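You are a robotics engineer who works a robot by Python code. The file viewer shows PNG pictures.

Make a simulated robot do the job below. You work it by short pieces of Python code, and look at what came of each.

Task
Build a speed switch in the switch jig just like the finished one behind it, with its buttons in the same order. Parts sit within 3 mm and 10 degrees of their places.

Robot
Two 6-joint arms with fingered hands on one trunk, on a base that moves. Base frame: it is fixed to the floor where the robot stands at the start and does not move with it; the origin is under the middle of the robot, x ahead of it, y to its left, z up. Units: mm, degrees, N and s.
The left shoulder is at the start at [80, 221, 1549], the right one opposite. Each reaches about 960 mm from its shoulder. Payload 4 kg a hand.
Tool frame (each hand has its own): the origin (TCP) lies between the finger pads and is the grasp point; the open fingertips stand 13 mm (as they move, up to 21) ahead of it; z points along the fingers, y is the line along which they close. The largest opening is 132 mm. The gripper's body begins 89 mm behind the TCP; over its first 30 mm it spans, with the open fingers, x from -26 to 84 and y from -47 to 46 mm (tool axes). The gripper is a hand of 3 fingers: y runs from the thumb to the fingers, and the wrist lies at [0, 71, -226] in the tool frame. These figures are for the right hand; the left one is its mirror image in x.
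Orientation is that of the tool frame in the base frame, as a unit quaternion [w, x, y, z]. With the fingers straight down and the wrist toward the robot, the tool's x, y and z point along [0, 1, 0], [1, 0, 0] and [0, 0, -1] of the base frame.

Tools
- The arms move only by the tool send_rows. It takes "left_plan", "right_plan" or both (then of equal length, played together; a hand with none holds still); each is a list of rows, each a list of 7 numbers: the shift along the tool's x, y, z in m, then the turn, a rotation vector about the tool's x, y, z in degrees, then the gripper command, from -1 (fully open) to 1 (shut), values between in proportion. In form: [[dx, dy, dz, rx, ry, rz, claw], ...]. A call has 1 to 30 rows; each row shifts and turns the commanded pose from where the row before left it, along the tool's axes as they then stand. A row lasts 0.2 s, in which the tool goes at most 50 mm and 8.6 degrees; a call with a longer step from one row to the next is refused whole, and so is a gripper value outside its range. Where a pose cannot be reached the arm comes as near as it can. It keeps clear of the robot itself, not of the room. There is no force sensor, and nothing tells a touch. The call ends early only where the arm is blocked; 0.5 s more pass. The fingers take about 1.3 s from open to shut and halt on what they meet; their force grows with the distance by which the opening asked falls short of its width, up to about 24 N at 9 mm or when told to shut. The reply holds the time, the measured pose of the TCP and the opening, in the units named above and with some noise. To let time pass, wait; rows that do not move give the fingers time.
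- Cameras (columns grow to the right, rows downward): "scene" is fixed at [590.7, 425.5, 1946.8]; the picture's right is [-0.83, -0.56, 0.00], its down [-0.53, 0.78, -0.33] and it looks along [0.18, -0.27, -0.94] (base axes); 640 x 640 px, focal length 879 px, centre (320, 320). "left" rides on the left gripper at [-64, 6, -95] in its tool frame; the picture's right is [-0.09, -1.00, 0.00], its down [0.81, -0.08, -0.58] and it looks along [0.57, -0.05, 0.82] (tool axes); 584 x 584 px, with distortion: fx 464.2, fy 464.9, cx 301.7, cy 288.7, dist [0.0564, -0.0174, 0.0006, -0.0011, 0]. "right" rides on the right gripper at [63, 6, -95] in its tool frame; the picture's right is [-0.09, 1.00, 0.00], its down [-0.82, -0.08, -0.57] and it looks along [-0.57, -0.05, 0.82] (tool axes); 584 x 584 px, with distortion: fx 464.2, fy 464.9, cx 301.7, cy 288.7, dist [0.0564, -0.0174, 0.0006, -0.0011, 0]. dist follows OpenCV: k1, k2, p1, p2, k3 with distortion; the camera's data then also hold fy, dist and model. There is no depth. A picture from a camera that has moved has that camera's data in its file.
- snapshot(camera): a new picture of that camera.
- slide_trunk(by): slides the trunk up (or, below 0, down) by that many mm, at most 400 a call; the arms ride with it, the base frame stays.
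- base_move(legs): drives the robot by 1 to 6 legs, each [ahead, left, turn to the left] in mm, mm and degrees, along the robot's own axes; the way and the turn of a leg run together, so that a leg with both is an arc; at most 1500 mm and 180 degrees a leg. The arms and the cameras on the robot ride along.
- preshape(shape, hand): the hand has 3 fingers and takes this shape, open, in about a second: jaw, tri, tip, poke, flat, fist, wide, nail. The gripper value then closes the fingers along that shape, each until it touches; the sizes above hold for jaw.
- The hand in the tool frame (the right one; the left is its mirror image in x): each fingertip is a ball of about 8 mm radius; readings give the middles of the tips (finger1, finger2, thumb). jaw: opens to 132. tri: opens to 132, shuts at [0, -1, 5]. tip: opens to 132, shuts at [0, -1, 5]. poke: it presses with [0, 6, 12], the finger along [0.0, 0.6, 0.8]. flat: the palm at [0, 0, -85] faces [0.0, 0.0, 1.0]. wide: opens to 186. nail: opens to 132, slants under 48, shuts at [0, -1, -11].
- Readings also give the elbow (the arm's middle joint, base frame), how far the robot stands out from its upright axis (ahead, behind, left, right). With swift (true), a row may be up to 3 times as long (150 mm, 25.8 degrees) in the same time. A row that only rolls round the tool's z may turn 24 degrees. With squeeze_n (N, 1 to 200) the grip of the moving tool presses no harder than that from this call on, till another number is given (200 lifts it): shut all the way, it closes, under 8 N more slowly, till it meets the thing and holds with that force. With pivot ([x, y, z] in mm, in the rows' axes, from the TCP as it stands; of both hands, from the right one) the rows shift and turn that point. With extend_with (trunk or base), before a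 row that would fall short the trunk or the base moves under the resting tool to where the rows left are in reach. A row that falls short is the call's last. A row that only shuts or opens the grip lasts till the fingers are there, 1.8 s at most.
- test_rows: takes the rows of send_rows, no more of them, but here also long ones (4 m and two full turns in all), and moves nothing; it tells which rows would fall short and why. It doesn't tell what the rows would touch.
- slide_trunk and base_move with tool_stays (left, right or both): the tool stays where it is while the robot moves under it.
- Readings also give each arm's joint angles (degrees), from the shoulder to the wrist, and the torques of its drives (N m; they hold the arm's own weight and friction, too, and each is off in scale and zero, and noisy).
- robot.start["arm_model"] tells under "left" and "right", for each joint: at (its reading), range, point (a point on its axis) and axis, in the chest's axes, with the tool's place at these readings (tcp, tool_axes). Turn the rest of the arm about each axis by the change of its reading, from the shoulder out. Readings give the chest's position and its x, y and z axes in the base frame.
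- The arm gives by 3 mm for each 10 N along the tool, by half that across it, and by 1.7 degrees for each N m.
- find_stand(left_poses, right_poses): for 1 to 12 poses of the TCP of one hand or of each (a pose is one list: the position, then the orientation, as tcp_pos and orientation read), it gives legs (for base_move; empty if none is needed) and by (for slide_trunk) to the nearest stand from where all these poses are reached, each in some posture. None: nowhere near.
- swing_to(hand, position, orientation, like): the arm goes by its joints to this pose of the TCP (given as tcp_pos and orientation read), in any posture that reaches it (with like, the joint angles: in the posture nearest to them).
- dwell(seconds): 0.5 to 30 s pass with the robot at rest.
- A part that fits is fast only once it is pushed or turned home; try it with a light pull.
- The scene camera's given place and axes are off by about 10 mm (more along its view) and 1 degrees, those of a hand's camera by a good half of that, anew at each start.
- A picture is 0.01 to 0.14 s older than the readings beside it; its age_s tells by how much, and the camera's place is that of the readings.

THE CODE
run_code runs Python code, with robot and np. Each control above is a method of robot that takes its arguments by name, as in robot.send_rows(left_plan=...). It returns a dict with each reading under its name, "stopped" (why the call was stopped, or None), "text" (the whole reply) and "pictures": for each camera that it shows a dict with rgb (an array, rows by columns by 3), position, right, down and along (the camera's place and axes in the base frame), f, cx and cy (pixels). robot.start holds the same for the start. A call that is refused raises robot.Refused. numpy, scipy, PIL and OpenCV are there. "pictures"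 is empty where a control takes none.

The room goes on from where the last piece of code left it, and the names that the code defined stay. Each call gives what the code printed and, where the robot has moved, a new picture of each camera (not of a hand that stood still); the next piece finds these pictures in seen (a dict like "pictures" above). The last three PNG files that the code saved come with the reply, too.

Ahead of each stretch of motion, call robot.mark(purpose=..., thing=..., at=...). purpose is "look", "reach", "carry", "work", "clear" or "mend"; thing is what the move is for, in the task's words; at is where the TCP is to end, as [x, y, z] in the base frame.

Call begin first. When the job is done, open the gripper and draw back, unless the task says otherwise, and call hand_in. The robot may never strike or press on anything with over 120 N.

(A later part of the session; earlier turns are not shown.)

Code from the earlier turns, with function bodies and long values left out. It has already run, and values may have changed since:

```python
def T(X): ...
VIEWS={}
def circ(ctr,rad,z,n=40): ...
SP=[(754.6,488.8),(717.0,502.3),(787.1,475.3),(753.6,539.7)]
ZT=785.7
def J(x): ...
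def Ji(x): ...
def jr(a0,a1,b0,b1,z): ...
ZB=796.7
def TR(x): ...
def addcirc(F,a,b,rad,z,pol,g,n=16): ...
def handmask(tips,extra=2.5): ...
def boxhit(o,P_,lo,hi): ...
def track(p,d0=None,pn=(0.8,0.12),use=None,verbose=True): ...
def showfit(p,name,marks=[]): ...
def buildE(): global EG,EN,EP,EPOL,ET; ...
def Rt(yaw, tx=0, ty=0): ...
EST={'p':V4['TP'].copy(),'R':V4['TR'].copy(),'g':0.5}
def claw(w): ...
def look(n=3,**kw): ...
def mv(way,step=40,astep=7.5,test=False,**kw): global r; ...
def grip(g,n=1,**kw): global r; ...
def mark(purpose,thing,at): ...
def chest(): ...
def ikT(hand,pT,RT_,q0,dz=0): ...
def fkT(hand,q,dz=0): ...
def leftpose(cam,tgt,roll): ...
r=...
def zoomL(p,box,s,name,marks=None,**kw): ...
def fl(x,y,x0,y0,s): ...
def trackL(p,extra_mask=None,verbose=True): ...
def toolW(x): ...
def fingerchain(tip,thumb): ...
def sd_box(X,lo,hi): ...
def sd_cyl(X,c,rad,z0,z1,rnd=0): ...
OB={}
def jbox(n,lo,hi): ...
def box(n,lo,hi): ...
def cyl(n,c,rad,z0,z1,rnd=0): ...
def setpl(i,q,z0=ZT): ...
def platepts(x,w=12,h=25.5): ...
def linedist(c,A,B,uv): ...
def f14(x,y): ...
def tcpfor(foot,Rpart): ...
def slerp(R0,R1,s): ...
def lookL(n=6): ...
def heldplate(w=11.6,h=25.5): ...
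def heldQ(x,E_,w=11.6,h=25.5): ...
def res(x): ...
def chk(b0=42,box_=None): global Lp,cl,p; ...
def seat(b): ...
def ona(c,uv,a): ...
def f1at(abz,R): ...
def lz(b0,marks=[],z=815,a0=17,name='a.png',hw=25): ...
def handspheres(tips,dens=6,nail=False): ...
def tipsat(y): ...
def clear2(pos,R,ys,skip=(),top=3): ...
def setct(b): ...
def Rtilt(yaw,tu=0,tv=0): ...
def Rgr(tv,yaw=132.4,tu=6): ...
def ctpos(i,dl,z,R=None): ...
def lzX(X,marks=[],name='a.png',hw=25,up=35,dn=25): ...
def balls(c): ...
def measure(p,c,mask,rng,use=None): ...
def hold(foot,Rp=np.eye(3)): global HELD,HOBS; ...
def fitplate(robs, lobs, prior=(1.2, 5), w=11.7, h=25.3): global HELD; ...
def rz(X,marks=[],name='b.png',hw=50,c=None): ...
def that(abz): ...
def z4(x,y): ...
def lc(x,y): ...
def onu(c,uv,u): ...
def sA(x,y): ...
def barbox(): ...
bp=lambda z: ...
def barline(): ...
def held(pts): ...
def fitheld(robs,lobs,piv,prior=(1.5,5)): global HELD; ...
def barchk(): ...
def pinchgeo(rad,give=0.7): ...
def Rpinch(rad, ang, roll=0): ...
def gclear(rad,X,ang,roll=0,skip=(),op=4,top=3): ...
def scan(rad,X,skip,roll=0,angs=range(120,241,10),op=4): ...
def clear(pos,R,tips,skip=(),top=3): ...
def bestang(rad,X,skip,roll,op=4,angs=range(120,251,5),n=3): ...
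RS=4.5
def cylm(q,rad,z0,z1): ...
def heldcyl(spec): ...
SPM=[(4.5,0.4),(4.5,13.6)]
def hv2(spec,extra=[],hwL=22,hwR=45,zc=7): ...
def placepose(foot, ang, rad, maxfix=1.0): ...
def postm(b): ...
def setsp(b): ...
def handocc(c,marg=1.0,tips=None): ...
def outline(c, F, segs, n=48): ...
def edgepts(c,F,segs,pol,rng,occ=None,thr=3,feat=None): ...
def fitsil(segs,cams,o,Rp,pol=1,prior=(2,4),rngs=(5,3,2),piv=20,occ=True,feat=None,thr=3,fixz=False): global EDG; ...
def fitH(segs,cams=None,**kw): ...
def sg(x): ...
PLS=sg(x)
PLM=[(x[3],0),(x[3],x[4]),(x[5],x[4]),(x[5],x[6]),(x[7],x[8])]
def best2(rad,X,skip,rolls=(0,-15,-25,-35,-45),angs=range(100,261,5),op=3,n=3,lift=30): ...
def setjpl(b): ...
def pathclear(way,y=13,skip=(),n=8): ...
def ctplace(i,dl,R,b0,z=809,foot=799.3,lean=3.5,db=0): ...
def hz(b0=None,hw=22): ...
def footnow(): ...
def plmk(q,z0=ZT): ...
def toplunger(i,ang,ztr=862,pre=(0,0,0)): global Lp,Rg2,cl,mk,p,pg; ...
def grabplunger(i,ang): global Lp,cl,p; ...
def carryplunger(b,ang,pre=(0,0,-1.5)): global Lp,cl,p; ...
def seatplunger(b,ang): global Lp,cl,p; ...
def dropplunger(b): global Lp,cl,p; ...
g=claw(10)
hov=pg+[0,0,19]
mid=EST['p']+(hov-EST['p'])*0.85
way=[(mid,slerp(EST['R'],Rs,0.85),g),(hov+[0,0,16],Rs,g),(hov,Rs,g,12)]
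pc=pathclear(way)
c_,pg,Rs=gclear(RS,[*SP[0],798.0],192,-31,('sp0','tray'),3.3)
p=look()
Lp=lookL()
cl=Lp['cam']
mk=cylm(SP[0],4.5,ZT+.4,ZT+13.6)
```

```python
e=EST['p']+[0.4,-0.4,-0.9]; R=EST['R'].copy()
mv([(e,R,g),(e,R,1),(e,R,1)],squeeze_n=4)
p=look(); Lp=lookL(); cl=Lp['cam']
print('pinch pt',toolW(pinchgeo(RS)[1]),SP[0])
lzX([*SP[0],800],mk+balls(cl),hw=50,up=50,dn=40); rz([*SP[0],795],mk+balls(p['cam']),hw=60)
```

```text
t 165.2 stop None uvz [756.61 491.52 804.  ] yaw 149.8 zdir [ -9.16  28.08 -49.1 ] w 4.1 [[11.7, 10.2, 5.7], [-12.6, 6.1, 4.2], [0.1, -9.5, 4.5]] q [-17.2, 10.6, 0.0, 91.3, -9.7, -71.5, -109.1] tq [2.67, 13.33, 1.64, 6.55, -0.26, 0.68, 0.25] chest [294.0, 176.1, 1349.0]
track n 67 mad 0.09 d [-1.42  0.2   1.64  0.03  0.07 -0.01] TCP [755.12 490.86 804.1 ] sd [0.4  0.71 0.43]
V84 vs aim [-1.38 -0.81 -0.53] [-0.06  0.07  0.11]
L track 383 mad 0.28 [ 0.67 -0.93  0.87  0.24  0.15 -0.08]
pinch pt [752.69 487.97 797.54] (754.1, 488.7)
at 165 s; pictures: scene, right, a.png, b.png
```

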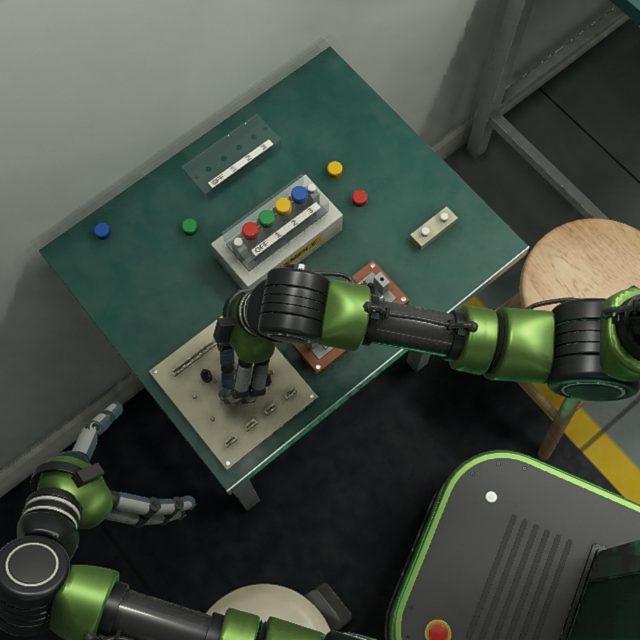

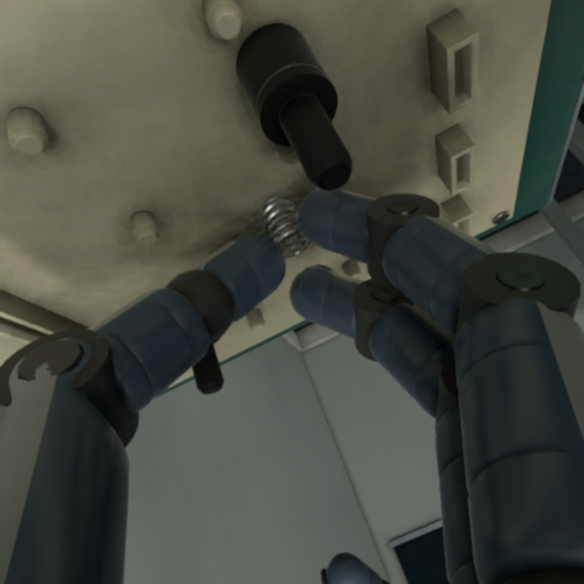

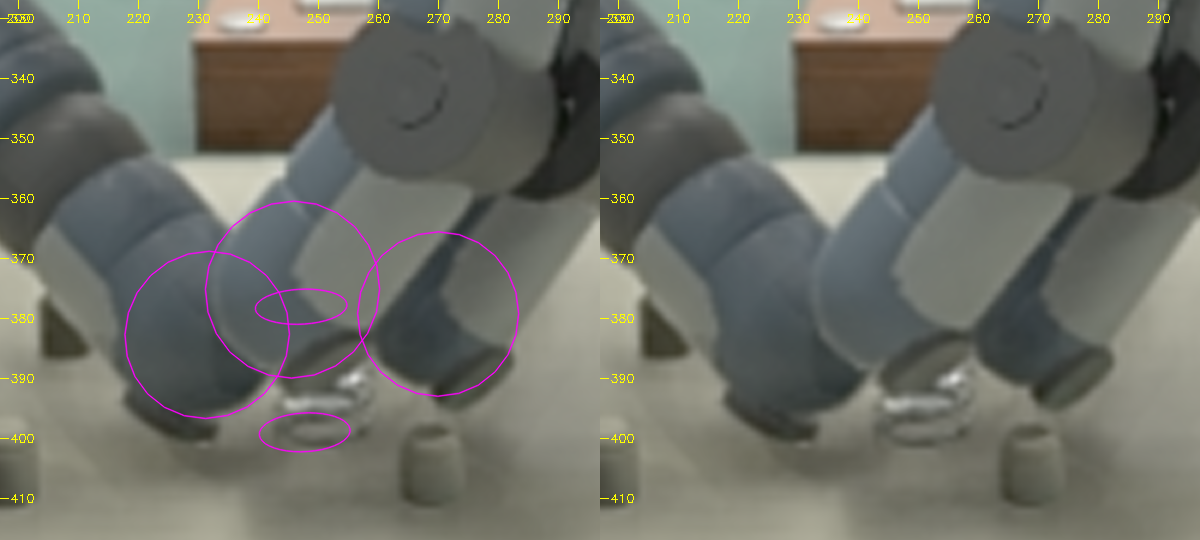

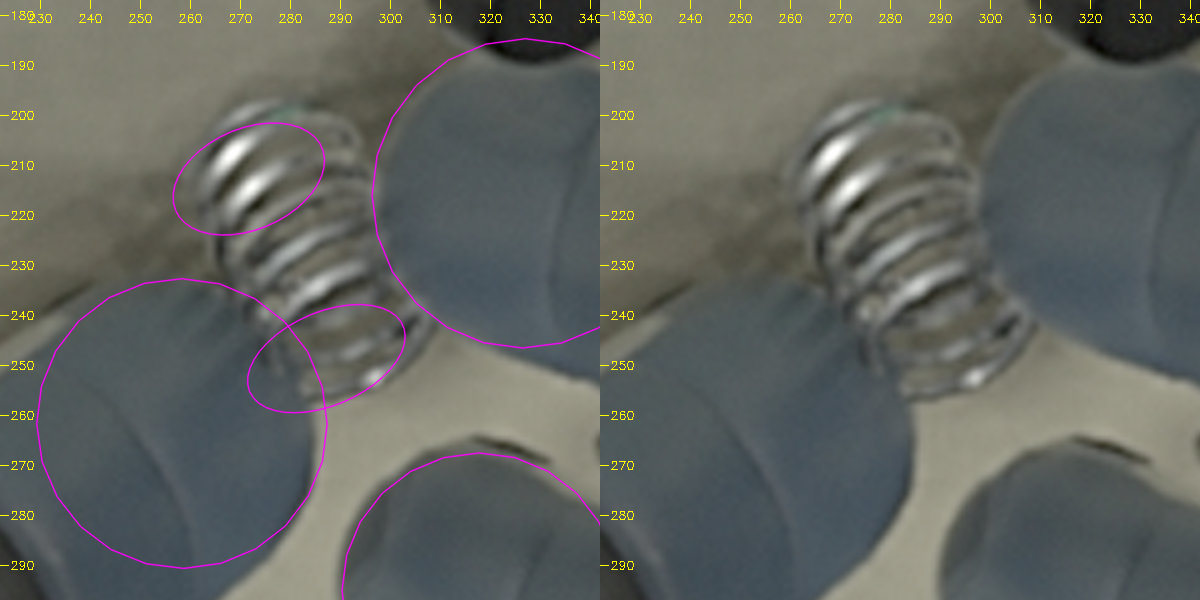

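```python
hold([752.7,488.3,ZT]); OB.pop('sp0')
fitheld([((0,0,0.4),(277.2,208.6)),((0,0,13.6),(292.5,246))],[(Lp,(0,0,0.4),(250.5,398.3))],(0,0,11),prior=(0.7,4))
print(held([0,0,0]),held([0,0,14]))
for ang in (155,160,165,170):
    pp,Rp_=placepose(J((0,42,819.3)),ang,RS,0.7); print(ang,clear(pp,Rp_,r['right_fingertips'],('post42',)),clear(pp,Rp_,tipsat(12.5),('post42',)))
pp,Rp_=placepose(J((0.1,42,829.5)),162,RS,0.7)
p0=EST['p'].copy(); R0=EST['R'].copy(); up=p0+[0,0,55]
way=[(p0+[0,0,10],R0,1,10),(up+[0,0,-14],R0,1,22),(up+[-2,-25,2],slerp(R0,Rp_,0.2),1),(pp+[0,14,12],Rp_,1),(pp+[0,2,7],Rp_,1),(pp,Rp_,1)]
pc=pathclear(way,y=10,skip=('tray',)); print(pc); assert min(pc[1:])[0]>4
mark('carry','spring',pp+[0,0,-10])
mv(way)
p=look(); Lp=lookL(); cl=Lp['cam']
print(Ji(held([0,0,0])),Ji(held([0,0,14])))
hv2(SPM,postm(42),hwL=25,hwR=55)
```

```text
fit [ 0.    0.3   0.04 -1.74  1.19 -0.  ] [-0.3  0.4 -0.1 -0.2 -0.8 -0.1  0.   0.4  0.1 -0.4  0.3 -0. ]
[752.19 488.05 785.77] [752.48 488.48 799.76]
155 [(1.1, 'pillarL'), (2.1, 'jct42'), (5.5, 'jbar')] [(-0.0, 'pillarL'), (0.9, 'jct42'), (4.9, 'jbar')]
160 [(1.8, 'pillarL'), (2.0, 'jct42'), (5.1, 'jbar')] [(0.5, 'jct42'), (1.1, 'pillarL'), (4.6, 'jbar')]
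165 [(1.9, 'jct42'), (1.9, 'pillarL'), (4.8, 'jbar')] [(0.4, 'jct42'), (2.6, 'pillarL'), (4.4, 'jbar')]
170 [(1.8, 'jct42'), (1.9, 'pillarL'), (4.5, 'jbar')] [(0.3, 'jct42'), (2.8, 'pillarL'), (4.3, 'jbar')]
[(5.1, 'peg02'), (10.3, 'peg02'), (26.4, 'pls3'), (13.7, 'pillarL'), (11.3, 'pillarL'), (7.7, 'pillarL')]
t 167.8 stop None uvz [744.72 346.67 849.6 ] yaw 120.8 zdir [  6.72  29.57 -48.62] w 4.6 [[11.7, 10.4, 5.1], [-12.6, 6.1, 4.2], [0.2, -11.1, 2.7]] q [-8.9, -6.5, 0.0, 118.2, -19.4, -84.8, -91.3] tq [3.42, 6.94, 1.43, 6.37, -0.53, 0.67, 0.2] chest [293.4, 175.7, 1349.0]
track n 295 mad 0.47 d [0.48 0.33 1.12 0.1  0.11 0.12] TCP [745.12 346.92 849.  ] sd [0.12 0.12 0.18]
V85 vs aim [ 1.71 -0.06  1.07] [0.1  0.28 0.29]
L track 521 mad 0.24 [ 1.05 -0.66  0.95  0.24  0.2  -0.11]
[  1.73  41.94 830.59] [  1.93  41.99 844.58]
at 168 s; pictures: scene, right, a.png, b.png
```

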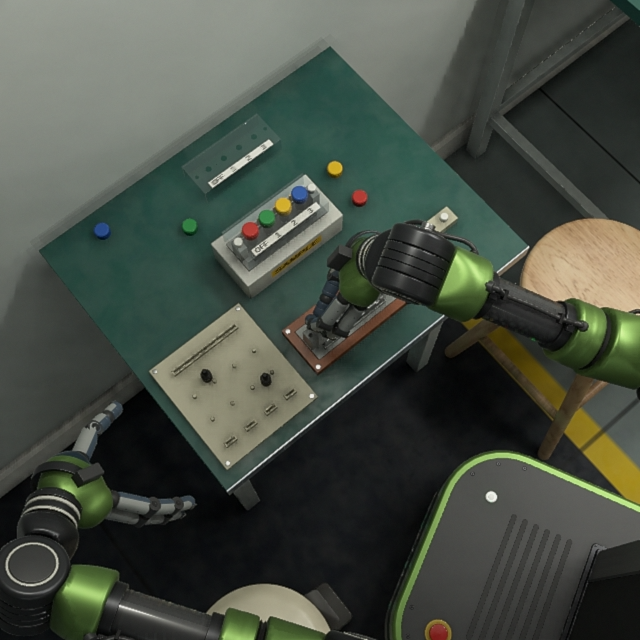

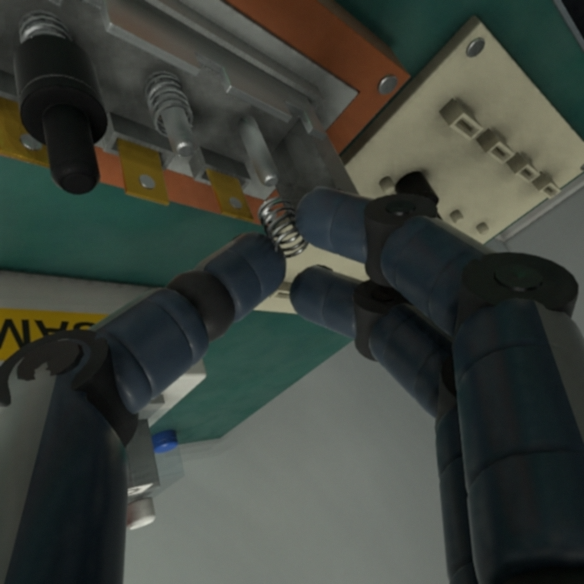

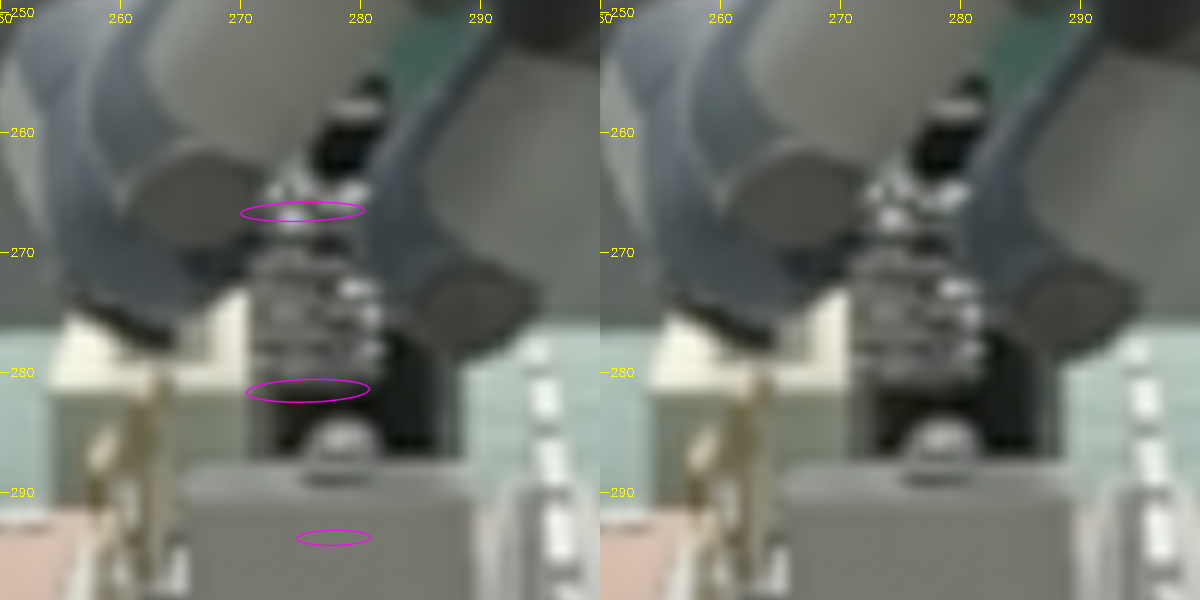

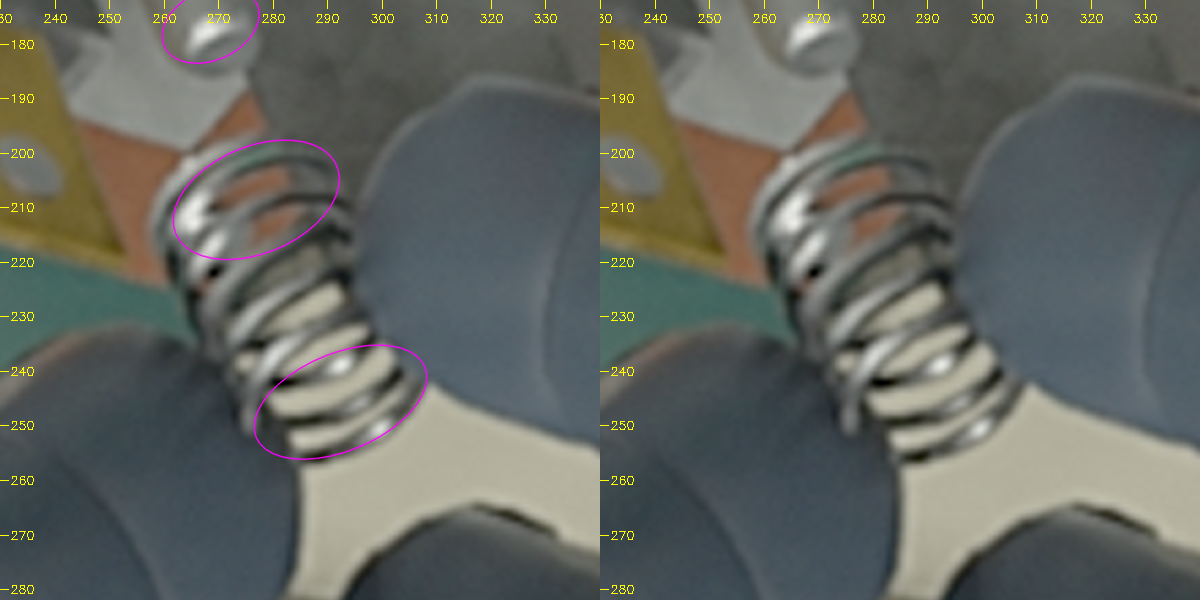

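```python
def nails(c):
    out=[]
    for i,t in enumerate(r['right_fingertips']):
        ch=fingerchain(np.array(t,float),i==2); ax=ch[0]-ch[1]; ax/=np.linalg.norm(ax); e1=np.array([1.,0,0]); e2=np.cross(ax,e1)
        if e2[2]<0: e2=-e2
        out.append(toolW([ch[0]+ax*7.2+e1*dx+e2*6 for dx in (-4.5,4.5)]))
    return out
lzX(held([0,0,10]),heldcyl(SPM)+balls(cl)+nails(cl),hw=30,up=30,dn=25)
print(T(r['right_tcp_pos']),EST['p'])
print([(k,(T(v['tcp'])-v['TP']).round(1)) for k,v in list(VIEWS.items())[-12:] if 'tcp' in v], list(p.keys()))
```

```text
[744.72 346.67 849.6 ] [745.12 346.92 849.  ]
[('V74', array([-0.9, -0.2,  0.6])), ('V75', array([-0.1, -0.9,  0.1])), ('V76', array([ 0.8, -1.6,  1.1])), ('V77', array([1.2, 0.5, 0.5])), ('V78', array([ 2.3, -0.3,  0.9])), ('V79', array([-0.1,  0.5,  0.6])), ('V80', array([ 0.4, -0.1,  1.7])), ('V81', array([0.9, 0.4, 1.9])), ('V82', array([ 2.2,  1.7, -0.5])), ('V83', array([ 1.1,  0.6, -0.6])), ('V84', array([ 1.5,  0.7, -0.1])), ('V85', array([-0.4, -0.3,  0.6]))] ['position', 'right', 'down', 'along', 'f', 'cx', 'cy', 'fy', 'dist', 'model', 'age_s', 'rgb', 'tcp', 'R', 'tips', 'd', 'cam', 'fit', 'TR', 'TP']
at 168 s; pictures: a.png
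```

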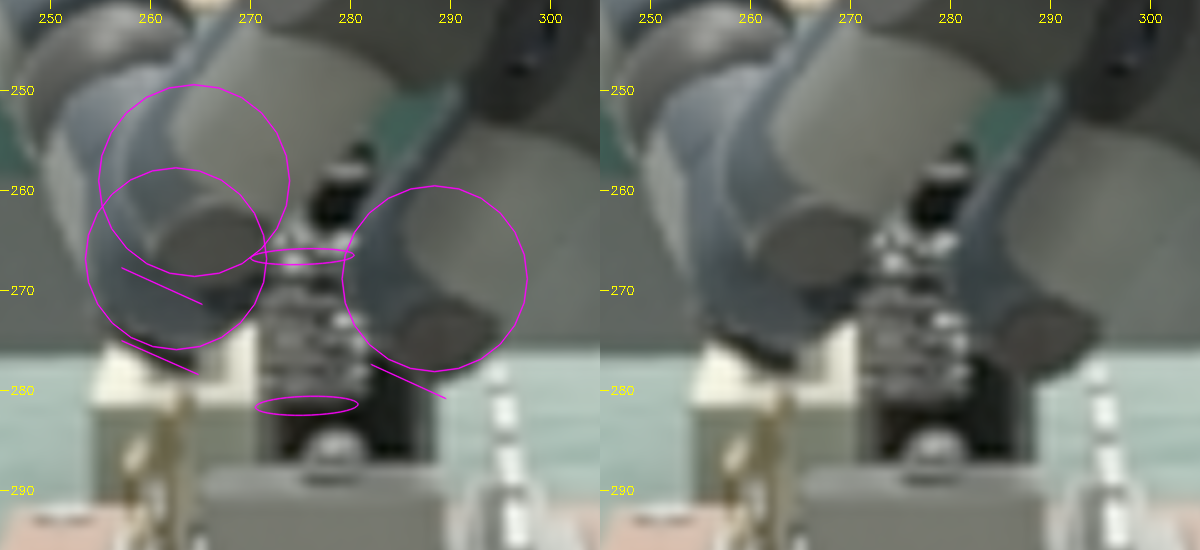

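```python
fitheld([((0,0,0.4),(275,208.8)),((0,0,13.6),(292,246))],[],(0,0,11),prior=(0.7,4))
print(Ji(held([0,0,0])),Ji(held([0,0,14])))
pp,Rp_=placepose(J((0.1,42.4,824.3)),163,RS,0.5)
mv([(pp,Rp_,1,4)])
p=look(); Lp=lookL(); cl=Lp['cam']
print(Ji(held([0,0,0])),Ji(held([0,0,14])))
hv2(SPM,postm(42),hwL=25,hwR=55)
```

```text
fit [ 0.02 -0.21 -0.03 -1.47 -1.5  -0.  ] [ 0.1  0.1 -0.1 -0.1  0.  -0.3 -0.  -0.4 -0.4 -0. ]
[  1.96  41.39 830.55] [  2.03  41.93 844.54]
t 168.7 stop None uvz [743.86 348.19 843.5 ] yaw 121.6 zdir [  6.78  30.52 -48.02] w 4.6 [[11.7, 10.4, 5.1], [-12.6, 6.1, 4.2], [0.2, -11.1, 2.7]] q [-8.5, -7.4, 0.0, 117.5, -18.4, -82.3, -91.1] tq [2.55, 6.63, 1.41, 5.98, -0.55, 0.7, 0.25] chest [293.4, 175.6, 1349.0]
track n 279 mad 0.45 d [0.43 1.31 0.75 0.09 0.1  0.24] TCP [744.06 348.32 842.79] sd [0.12 0.12 0.17]
V86 vs aim [0.86 0.71 0.01] [-0.02 -0.29 -0.16]
L track 521 mad 0.25 [ 0.83 -0.75  1.02  0.24  0.19 -0.12]
[  1.06  43.11 824.29] [  1.02  43.38 838.29]
at 169 s; pictures: scene, right, a.png, b.png
```

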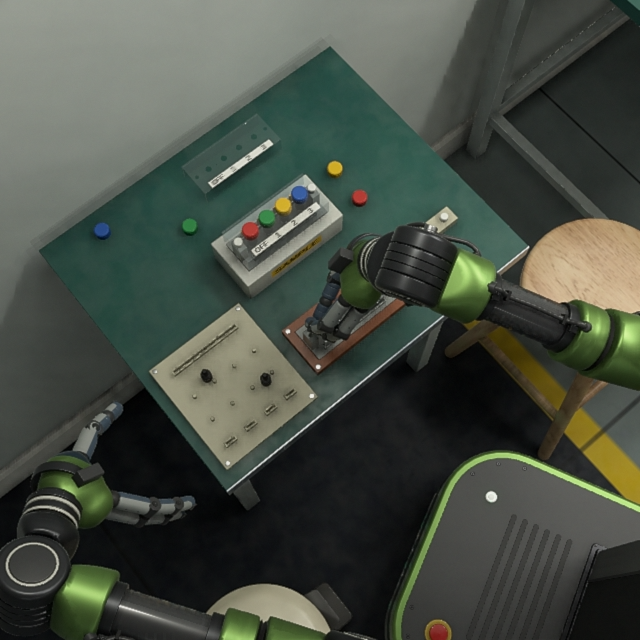

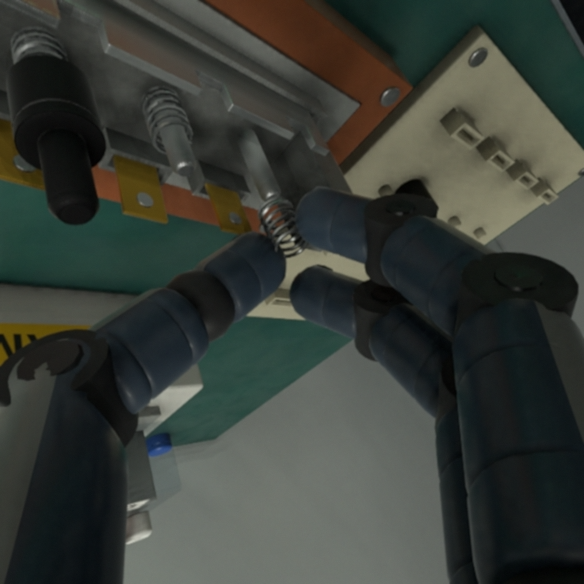

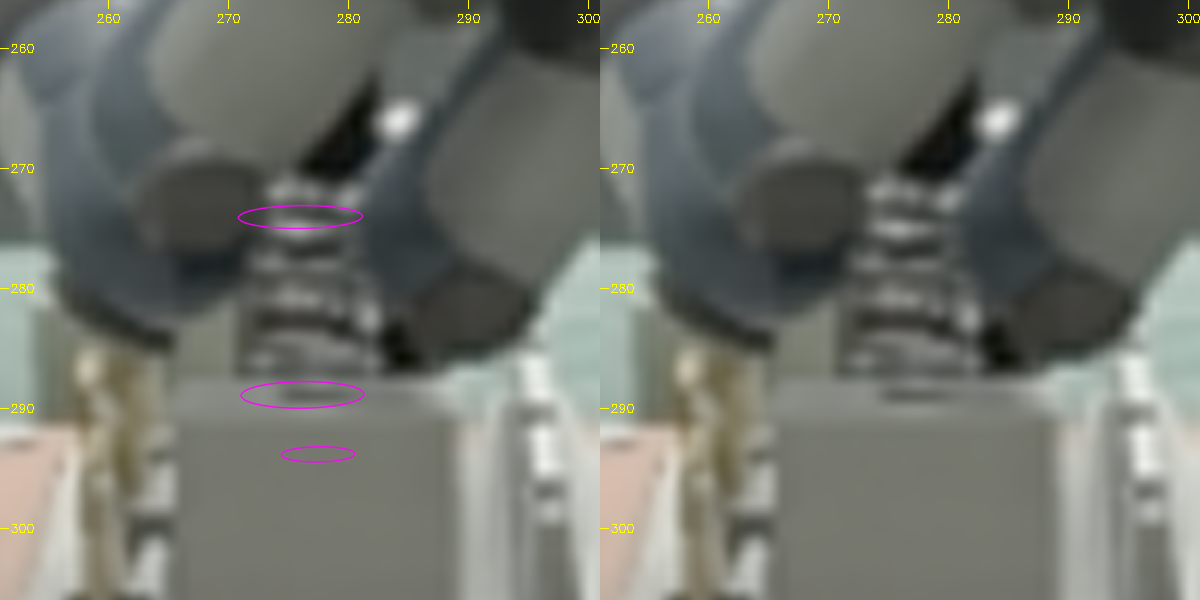

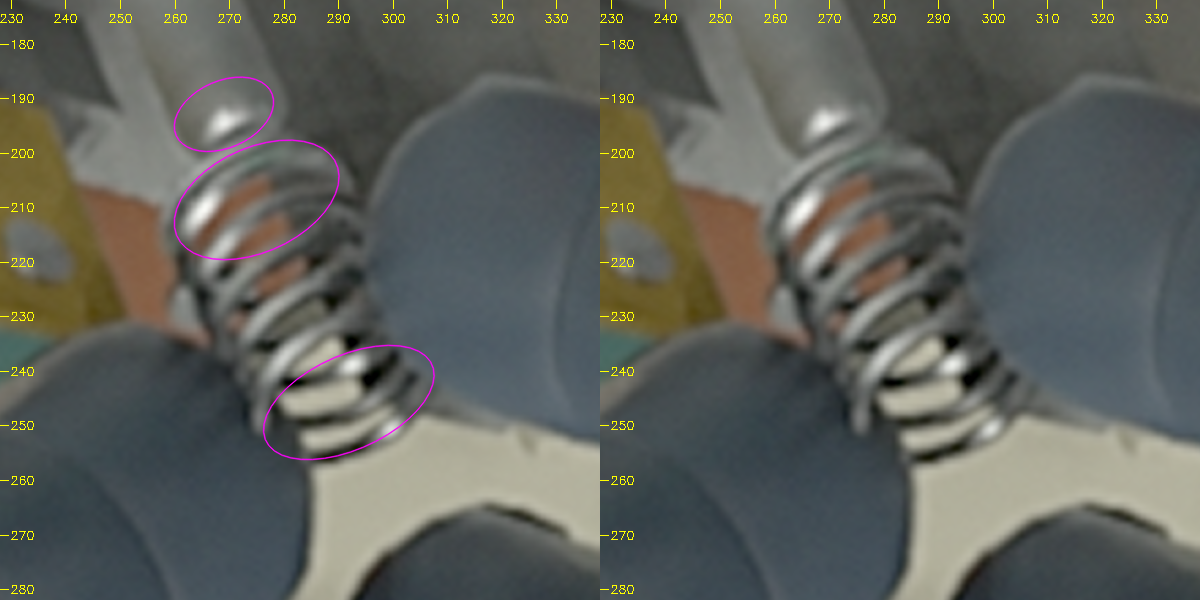

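```python
d=J((0.0,42.5,818.6))-held([0,0,0])
mv([(EST['p']+d,EST['R'],1,2.2)])
p=look(); Lp=lookL(); cl=Lp['cam']
print(Ji(held([0,0,0])),Ji(held([0,0,14])),clear(EST['p'],EST['R'],r['right_fingertips'],('post42',)),clear(EST['p'],EST['R'],tipsat(12.5),('post42',)))
hv2(SPM,postm(42)+[seat(42)],hwL=25,hwR=55)
```

```text
t 169.6 stop None uvz [743.47 347.03 836.1 ] yaw 121.4 zdir [  6.96  30.48 -48.02] w 4.6 [[11.7, 10.4, 5.1], [-12.6, 6.1, 4.2], [0.2, -11.1, 2.7]] q [-8.7, -7.7, 0.0, 116.7, -18.5, -81.3, -90.6] tq [3.01, 7.16, 1.5, 5.51, -0.54, 0.73, 0.32] chest [293.4, 175.7, 1349.0]
track n 282 mad 0.43 d [0.86 0.59 1.43 0.06 0.09 0.11] TCP [742.9  348.58 836.38] sd [0.11 0.15 0.19]
V87 vs aim [-0.11  0.88 -0.71] [-0.02  0.05  0.01]
L track 516 mad 0.23 [ 0.91 -0.77  1.1   0.26  0.19 -0.12]
[ -0.12  43.37 817.89] [ -0.14  43.65 831.89] [(0.8, 'pillarL'), (1.3, 'jct42'), (4.0, 'jbar')] [(-0.8, 'jct42'), (1.2, 'pillarL'), (3.2, 'jbar')]
at 170 s; pictures: scene, right, a.png, b.png
```

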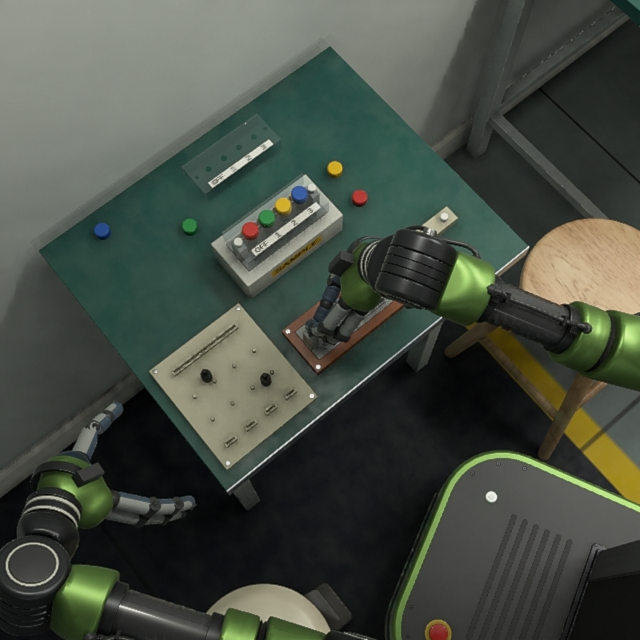

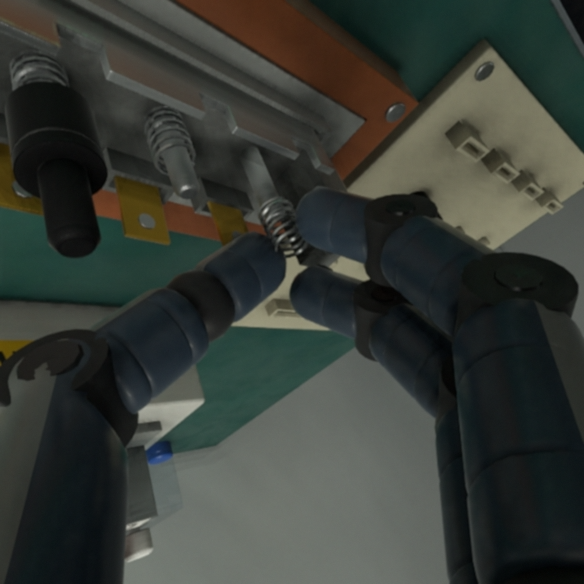

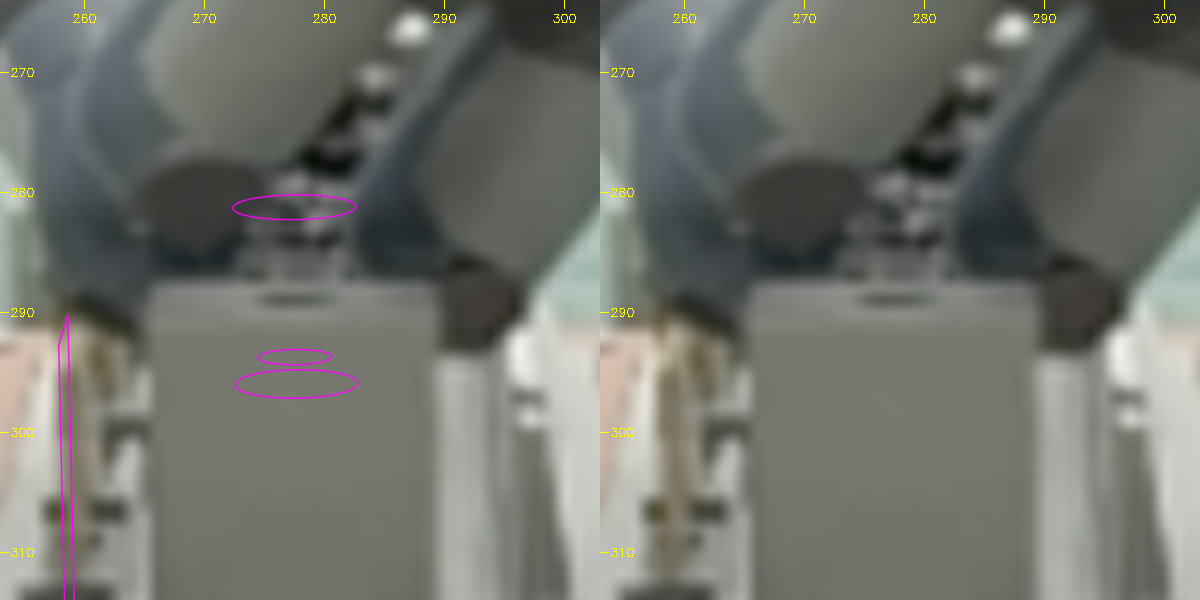

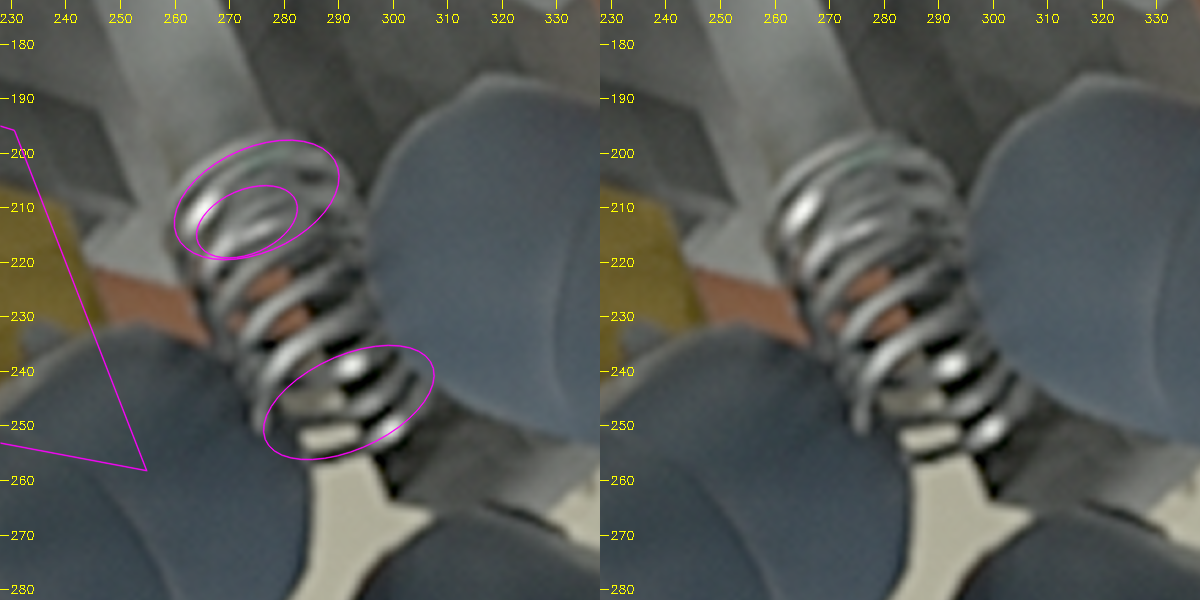

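```python
p0=EST['p'].copy(); R0=EST['R'].copy(); g=claw(10)
mark('clear','spring',p0+[-2,0,30])
mv([(p0+[-0.5,-0.4,0.9],R0,1),(p0+[-1.3,-0.4,1.6],R0,g),(p0+[-1.8,-0.4,2.2],R0,g),(p0+[-1.8,-0.4,2.5],R0,g),(p0+[-2,0,12],R0,g),(p0+[-2,2,30],R0,g)])
p=look(); Lp=lookL(); cl=Lp['cam']; setsp(42)
mk=postm(42)+[seat(42),seat(14)]+[J(circ((0,42),4.5,ZB+14))]
lz(42,mk,a0=8,hw=30); rz(J((6,36,812)),mk,hw=70)
```

```text
t 171.2 stop None uvz [741.32 350.78 865.6 ] yaw 121.6 zdir [  6.87  30.56 -47.98] w 11.4 [[12.0, 12.9, 4.5], [-12.0, 12.7, 4.2], [-0.3, -13.3, 3.8]] q [-9.1, -6.5, 0.0, 120.6, -18.6, -86.2, -91.8] tq [3.35, 8.35, 1.71, 5.1, -0.3, 0.64, 0.17] chest [293.5, 175.8, 1349.0]
track n 358 mad 0.34 d [ 0.99 -0.75 -0.24 -0.1   0.18  0.16] TCP [741.53 349.9  864.38] sd [0.14 0.11 0.19]
V88 vs aim [ 0.63 -0.68 -2.01] [-0.17  0.08 -0.13]
L track 522 mad 0.23 [ 0.83 -0.75  1.09  0.24  0.2  -0.12]
at 171 s; pictures: scene, right, a.png, b.png
```

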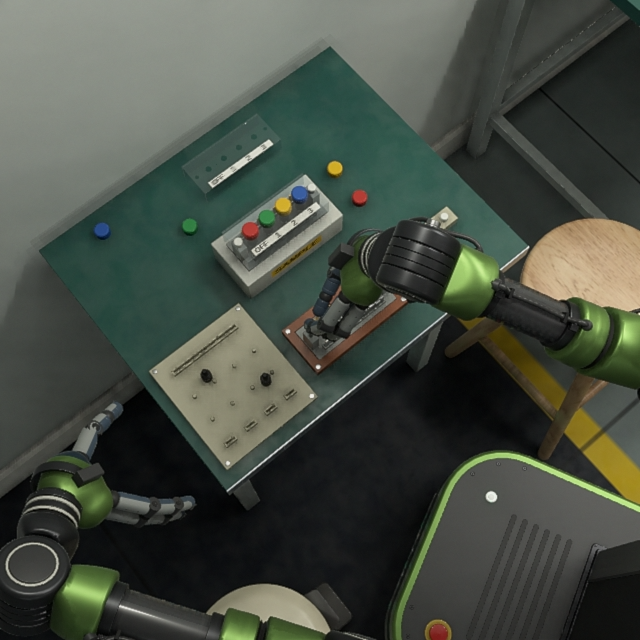

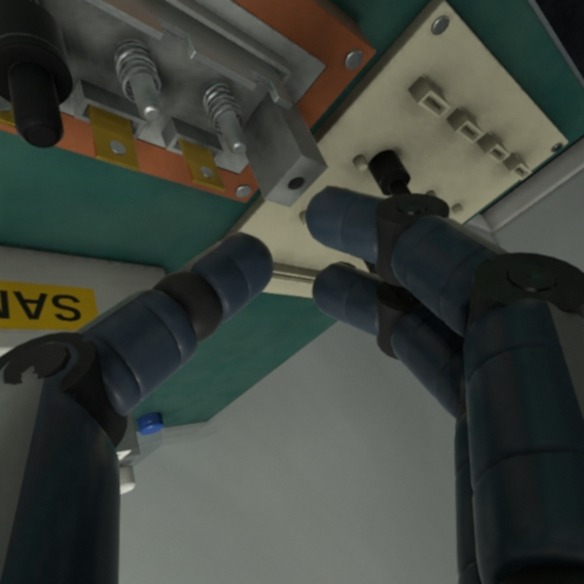

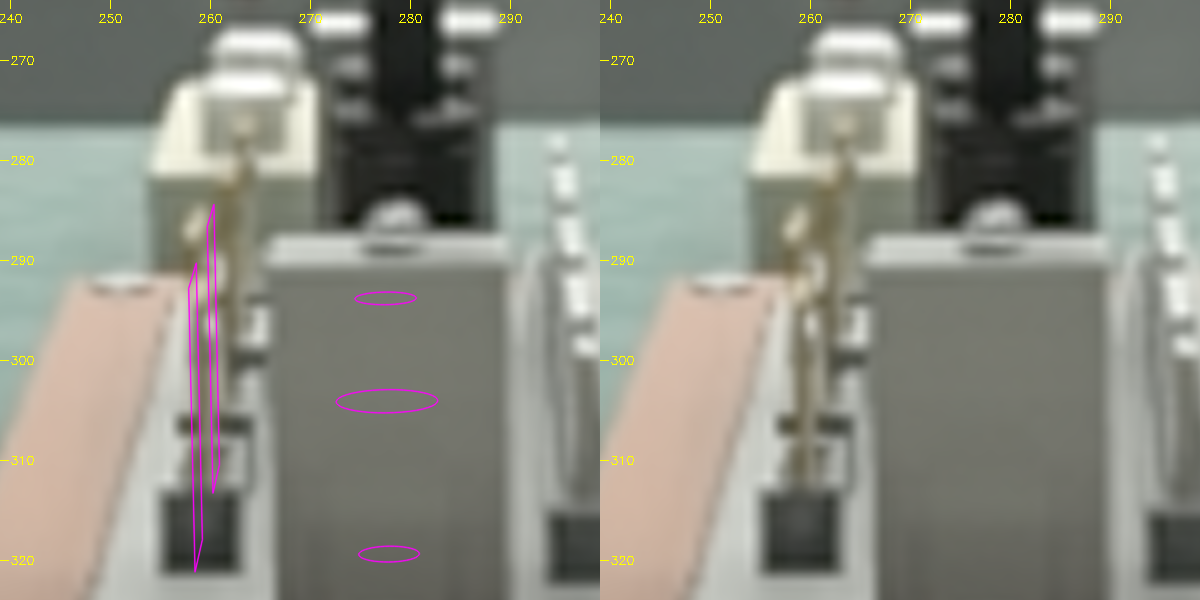

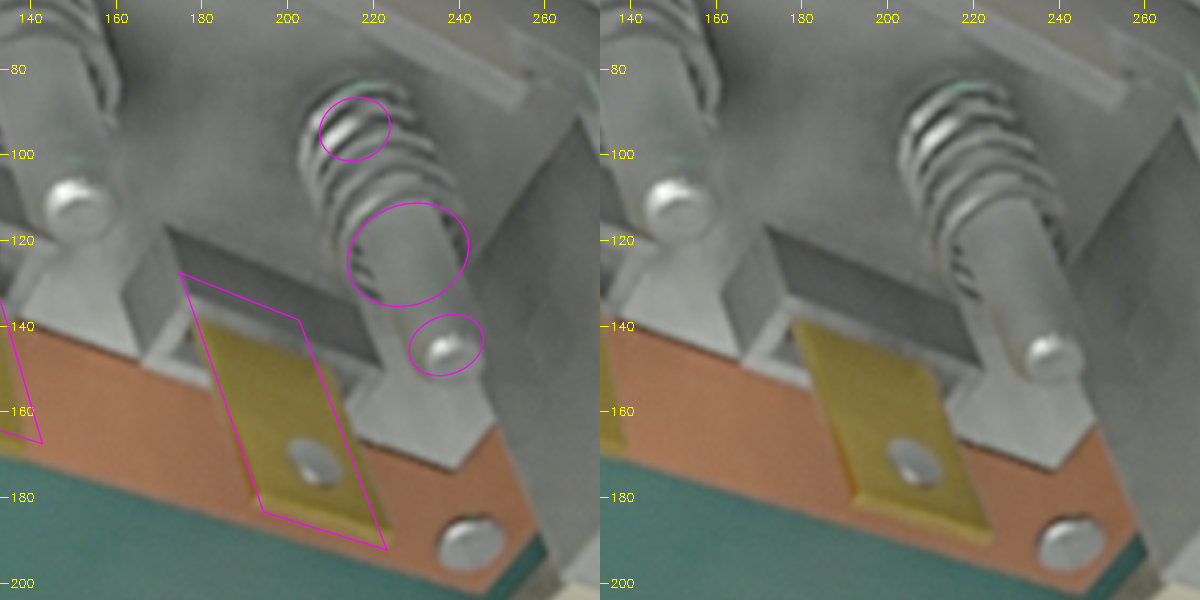

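```python
toplunger(0,172,ztr=860,pre=(0,0,-1))
```

```text
[(17.8, 'pillarL'), (17.2, 'pillarL'), (9.0, 'pls0')]
t 172.8 stop None uvz [740.29 452.74 839.  ] yaw 124.0 zdir [ -1.35  15.48 -55.15] w 11.5 [[12.0, 12.9, 4.5], [-12.0, 12.7, 4.2], [-0.3, -13.3, 3.8]] q [-23.9, 12.3, 0.0, 97.7, -29.3, -98.6, -92.7] tq [3.45, 13.25, 1.59, 5.87, -0.69, 0.36, 0.32] chest [294.2, 175.0, 1349.6]
track n 196 mad 0.15 d [-0.29 -0.62 -0.17  0.03  0.    0.1 ] TCP [737.82 452.11 838.49] sd [0.25 0.18 0.28]
V89 vs aim [-3.25  0.99  0.39] [ 0.37 -0.24  0.26]
L track 406 mad 0.33 [ 0.8  -0.72  0.4   0.16  0.2  -0.07]
sil n [77, 71] mad 0.23 x [-0.32 -0.46  0.   -0.    0.  ] sd [0.04 0.04 0.01 0.05 0.05]
plunger at [736.98 447.24 786.3 ] was (737.3, 447.7)
at 173 s; pictures: scene, right, a.png, b.png
```

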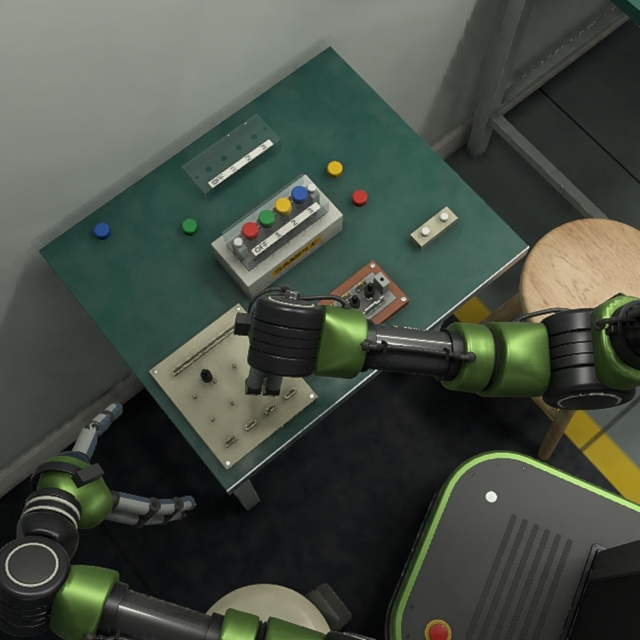

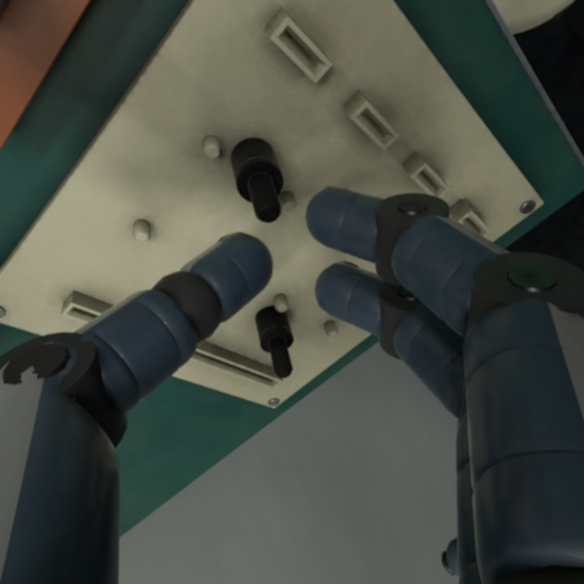

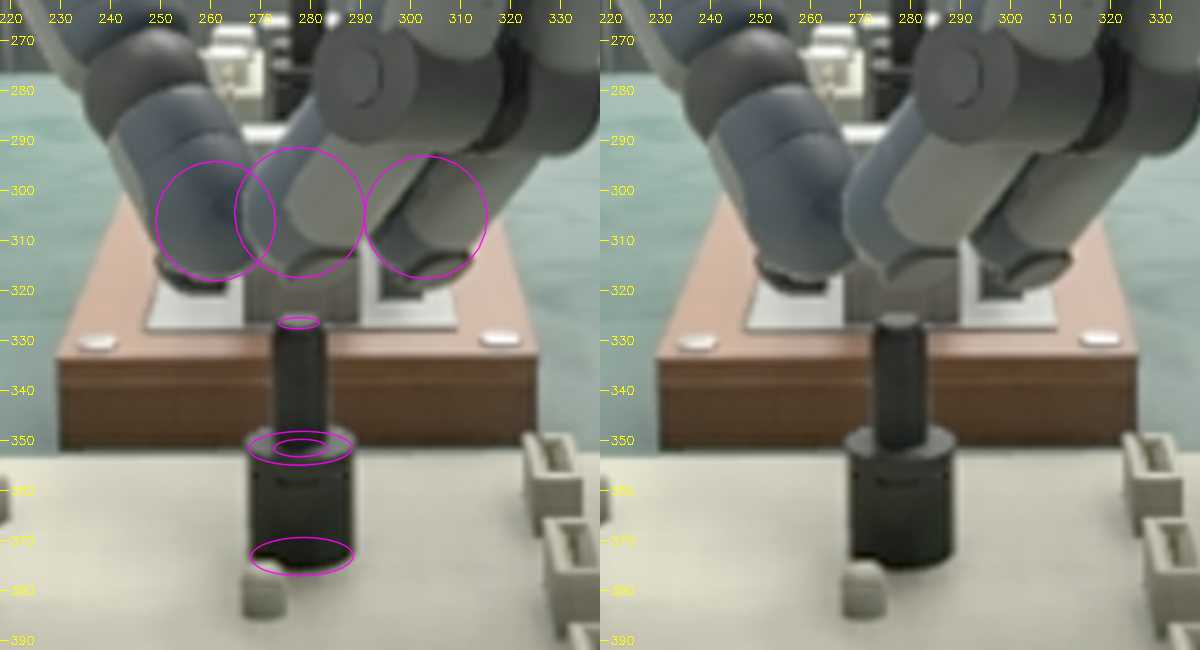

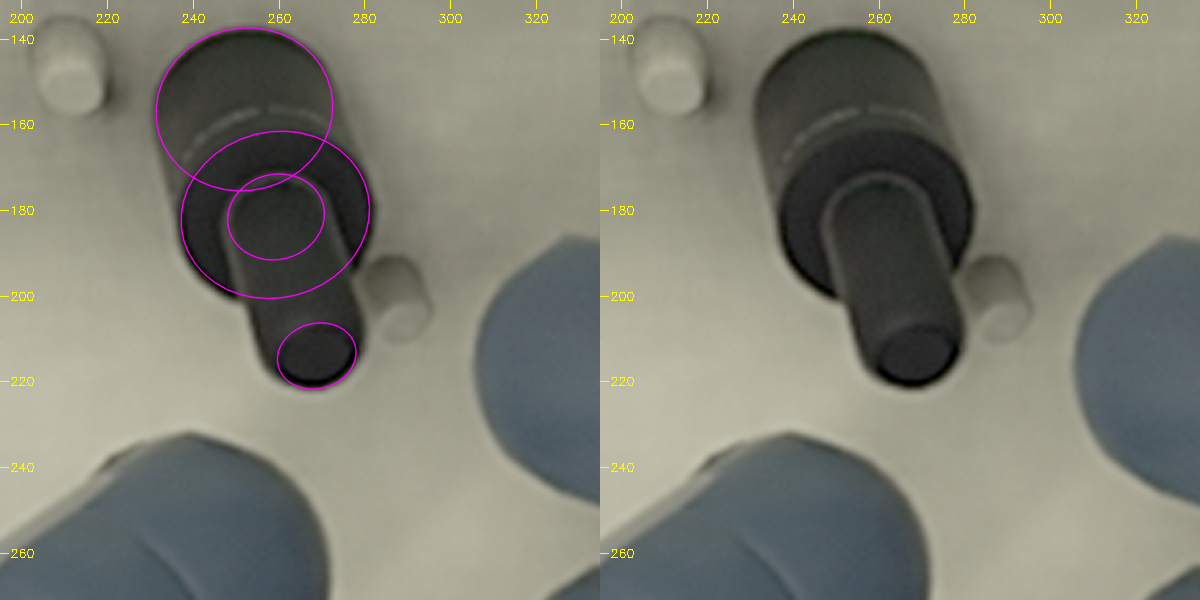

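```python
grabplunger(0,172)
```

```text
t 173.7 stop None uvz [741.31 449.28 821.4 ] yaw 123.4 zdir [ -1.53  15.06 -55.27] w 11.5 [[12.0, 12.9, 4.5], [-12.0, 12.7, 4.2], [-0.3, -13.3, 3.8]] q [-23.4, 12.1, 0.0, 94.8, -29.2, -96.5, -91.4] tq [3.11, 12.91, 1.06, 5.94, -0.57, 0.34, 0.35] chest [294.1, 174.9, 1349.6]
track n 209 mad 0.14 d [-0.82  0.66  0.13  0.05  0.01 -0.  ] TCP [741.01 449.04 820.33] sd [0.22 0.15 0.27]
V90 vs aim [ 0.26 -1.62  0.53] [ 0.08  0.05 -0.34]
err [ 0.23 -1.59  1.23]
t 175.1 stop None uvz [741.26 452.29 820.  ] yaw 124.0 zdir [ -1.77  15.09 -55.25] w 2.4 [[11.5, 9.5, 4.9], [-12.2, 5.5, 2.6], [-0.2, -9.0, 3.1]] q [-23.6, 12.3, 0.0, 94.3, -29.1, -96.1, -91.6] tq [2.42, 12.92, 1.55, 5.93, -0.68, 0.42, 0.26] chest [294.1, 174.9, 1349.6]
track n 195 mad 0.16 d [ 0.08 -0.54 -0.61 -0.01  0.    0.01] TCP [740.51 451.85 818.78] sd [0.22 0.15 0.3 ]
V91 vs aim [-0.23  1.19 -0.32] [-0.12  0.15  0.2 ]
L track 318 mad 0.32 [ 0.85 -0.75  0.71  0.17  0.21 -0.1 ]
pinch pt [736.74 448.4  813.2 ] (np.float64(736.9750805669838), np.float64(447.2367276390951))
sil n [54, 38] mad 0.05 x [-0.13  0.43  0.71 -0.3  -1.99] sd [0.1  0.08 0.1  0.24 0.35]
foot [ -1.51 143.38 787.43] tilt u,v [-1.99  0.3 ]
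at 175 s; pictures: scene, right, a.png, b.png
```

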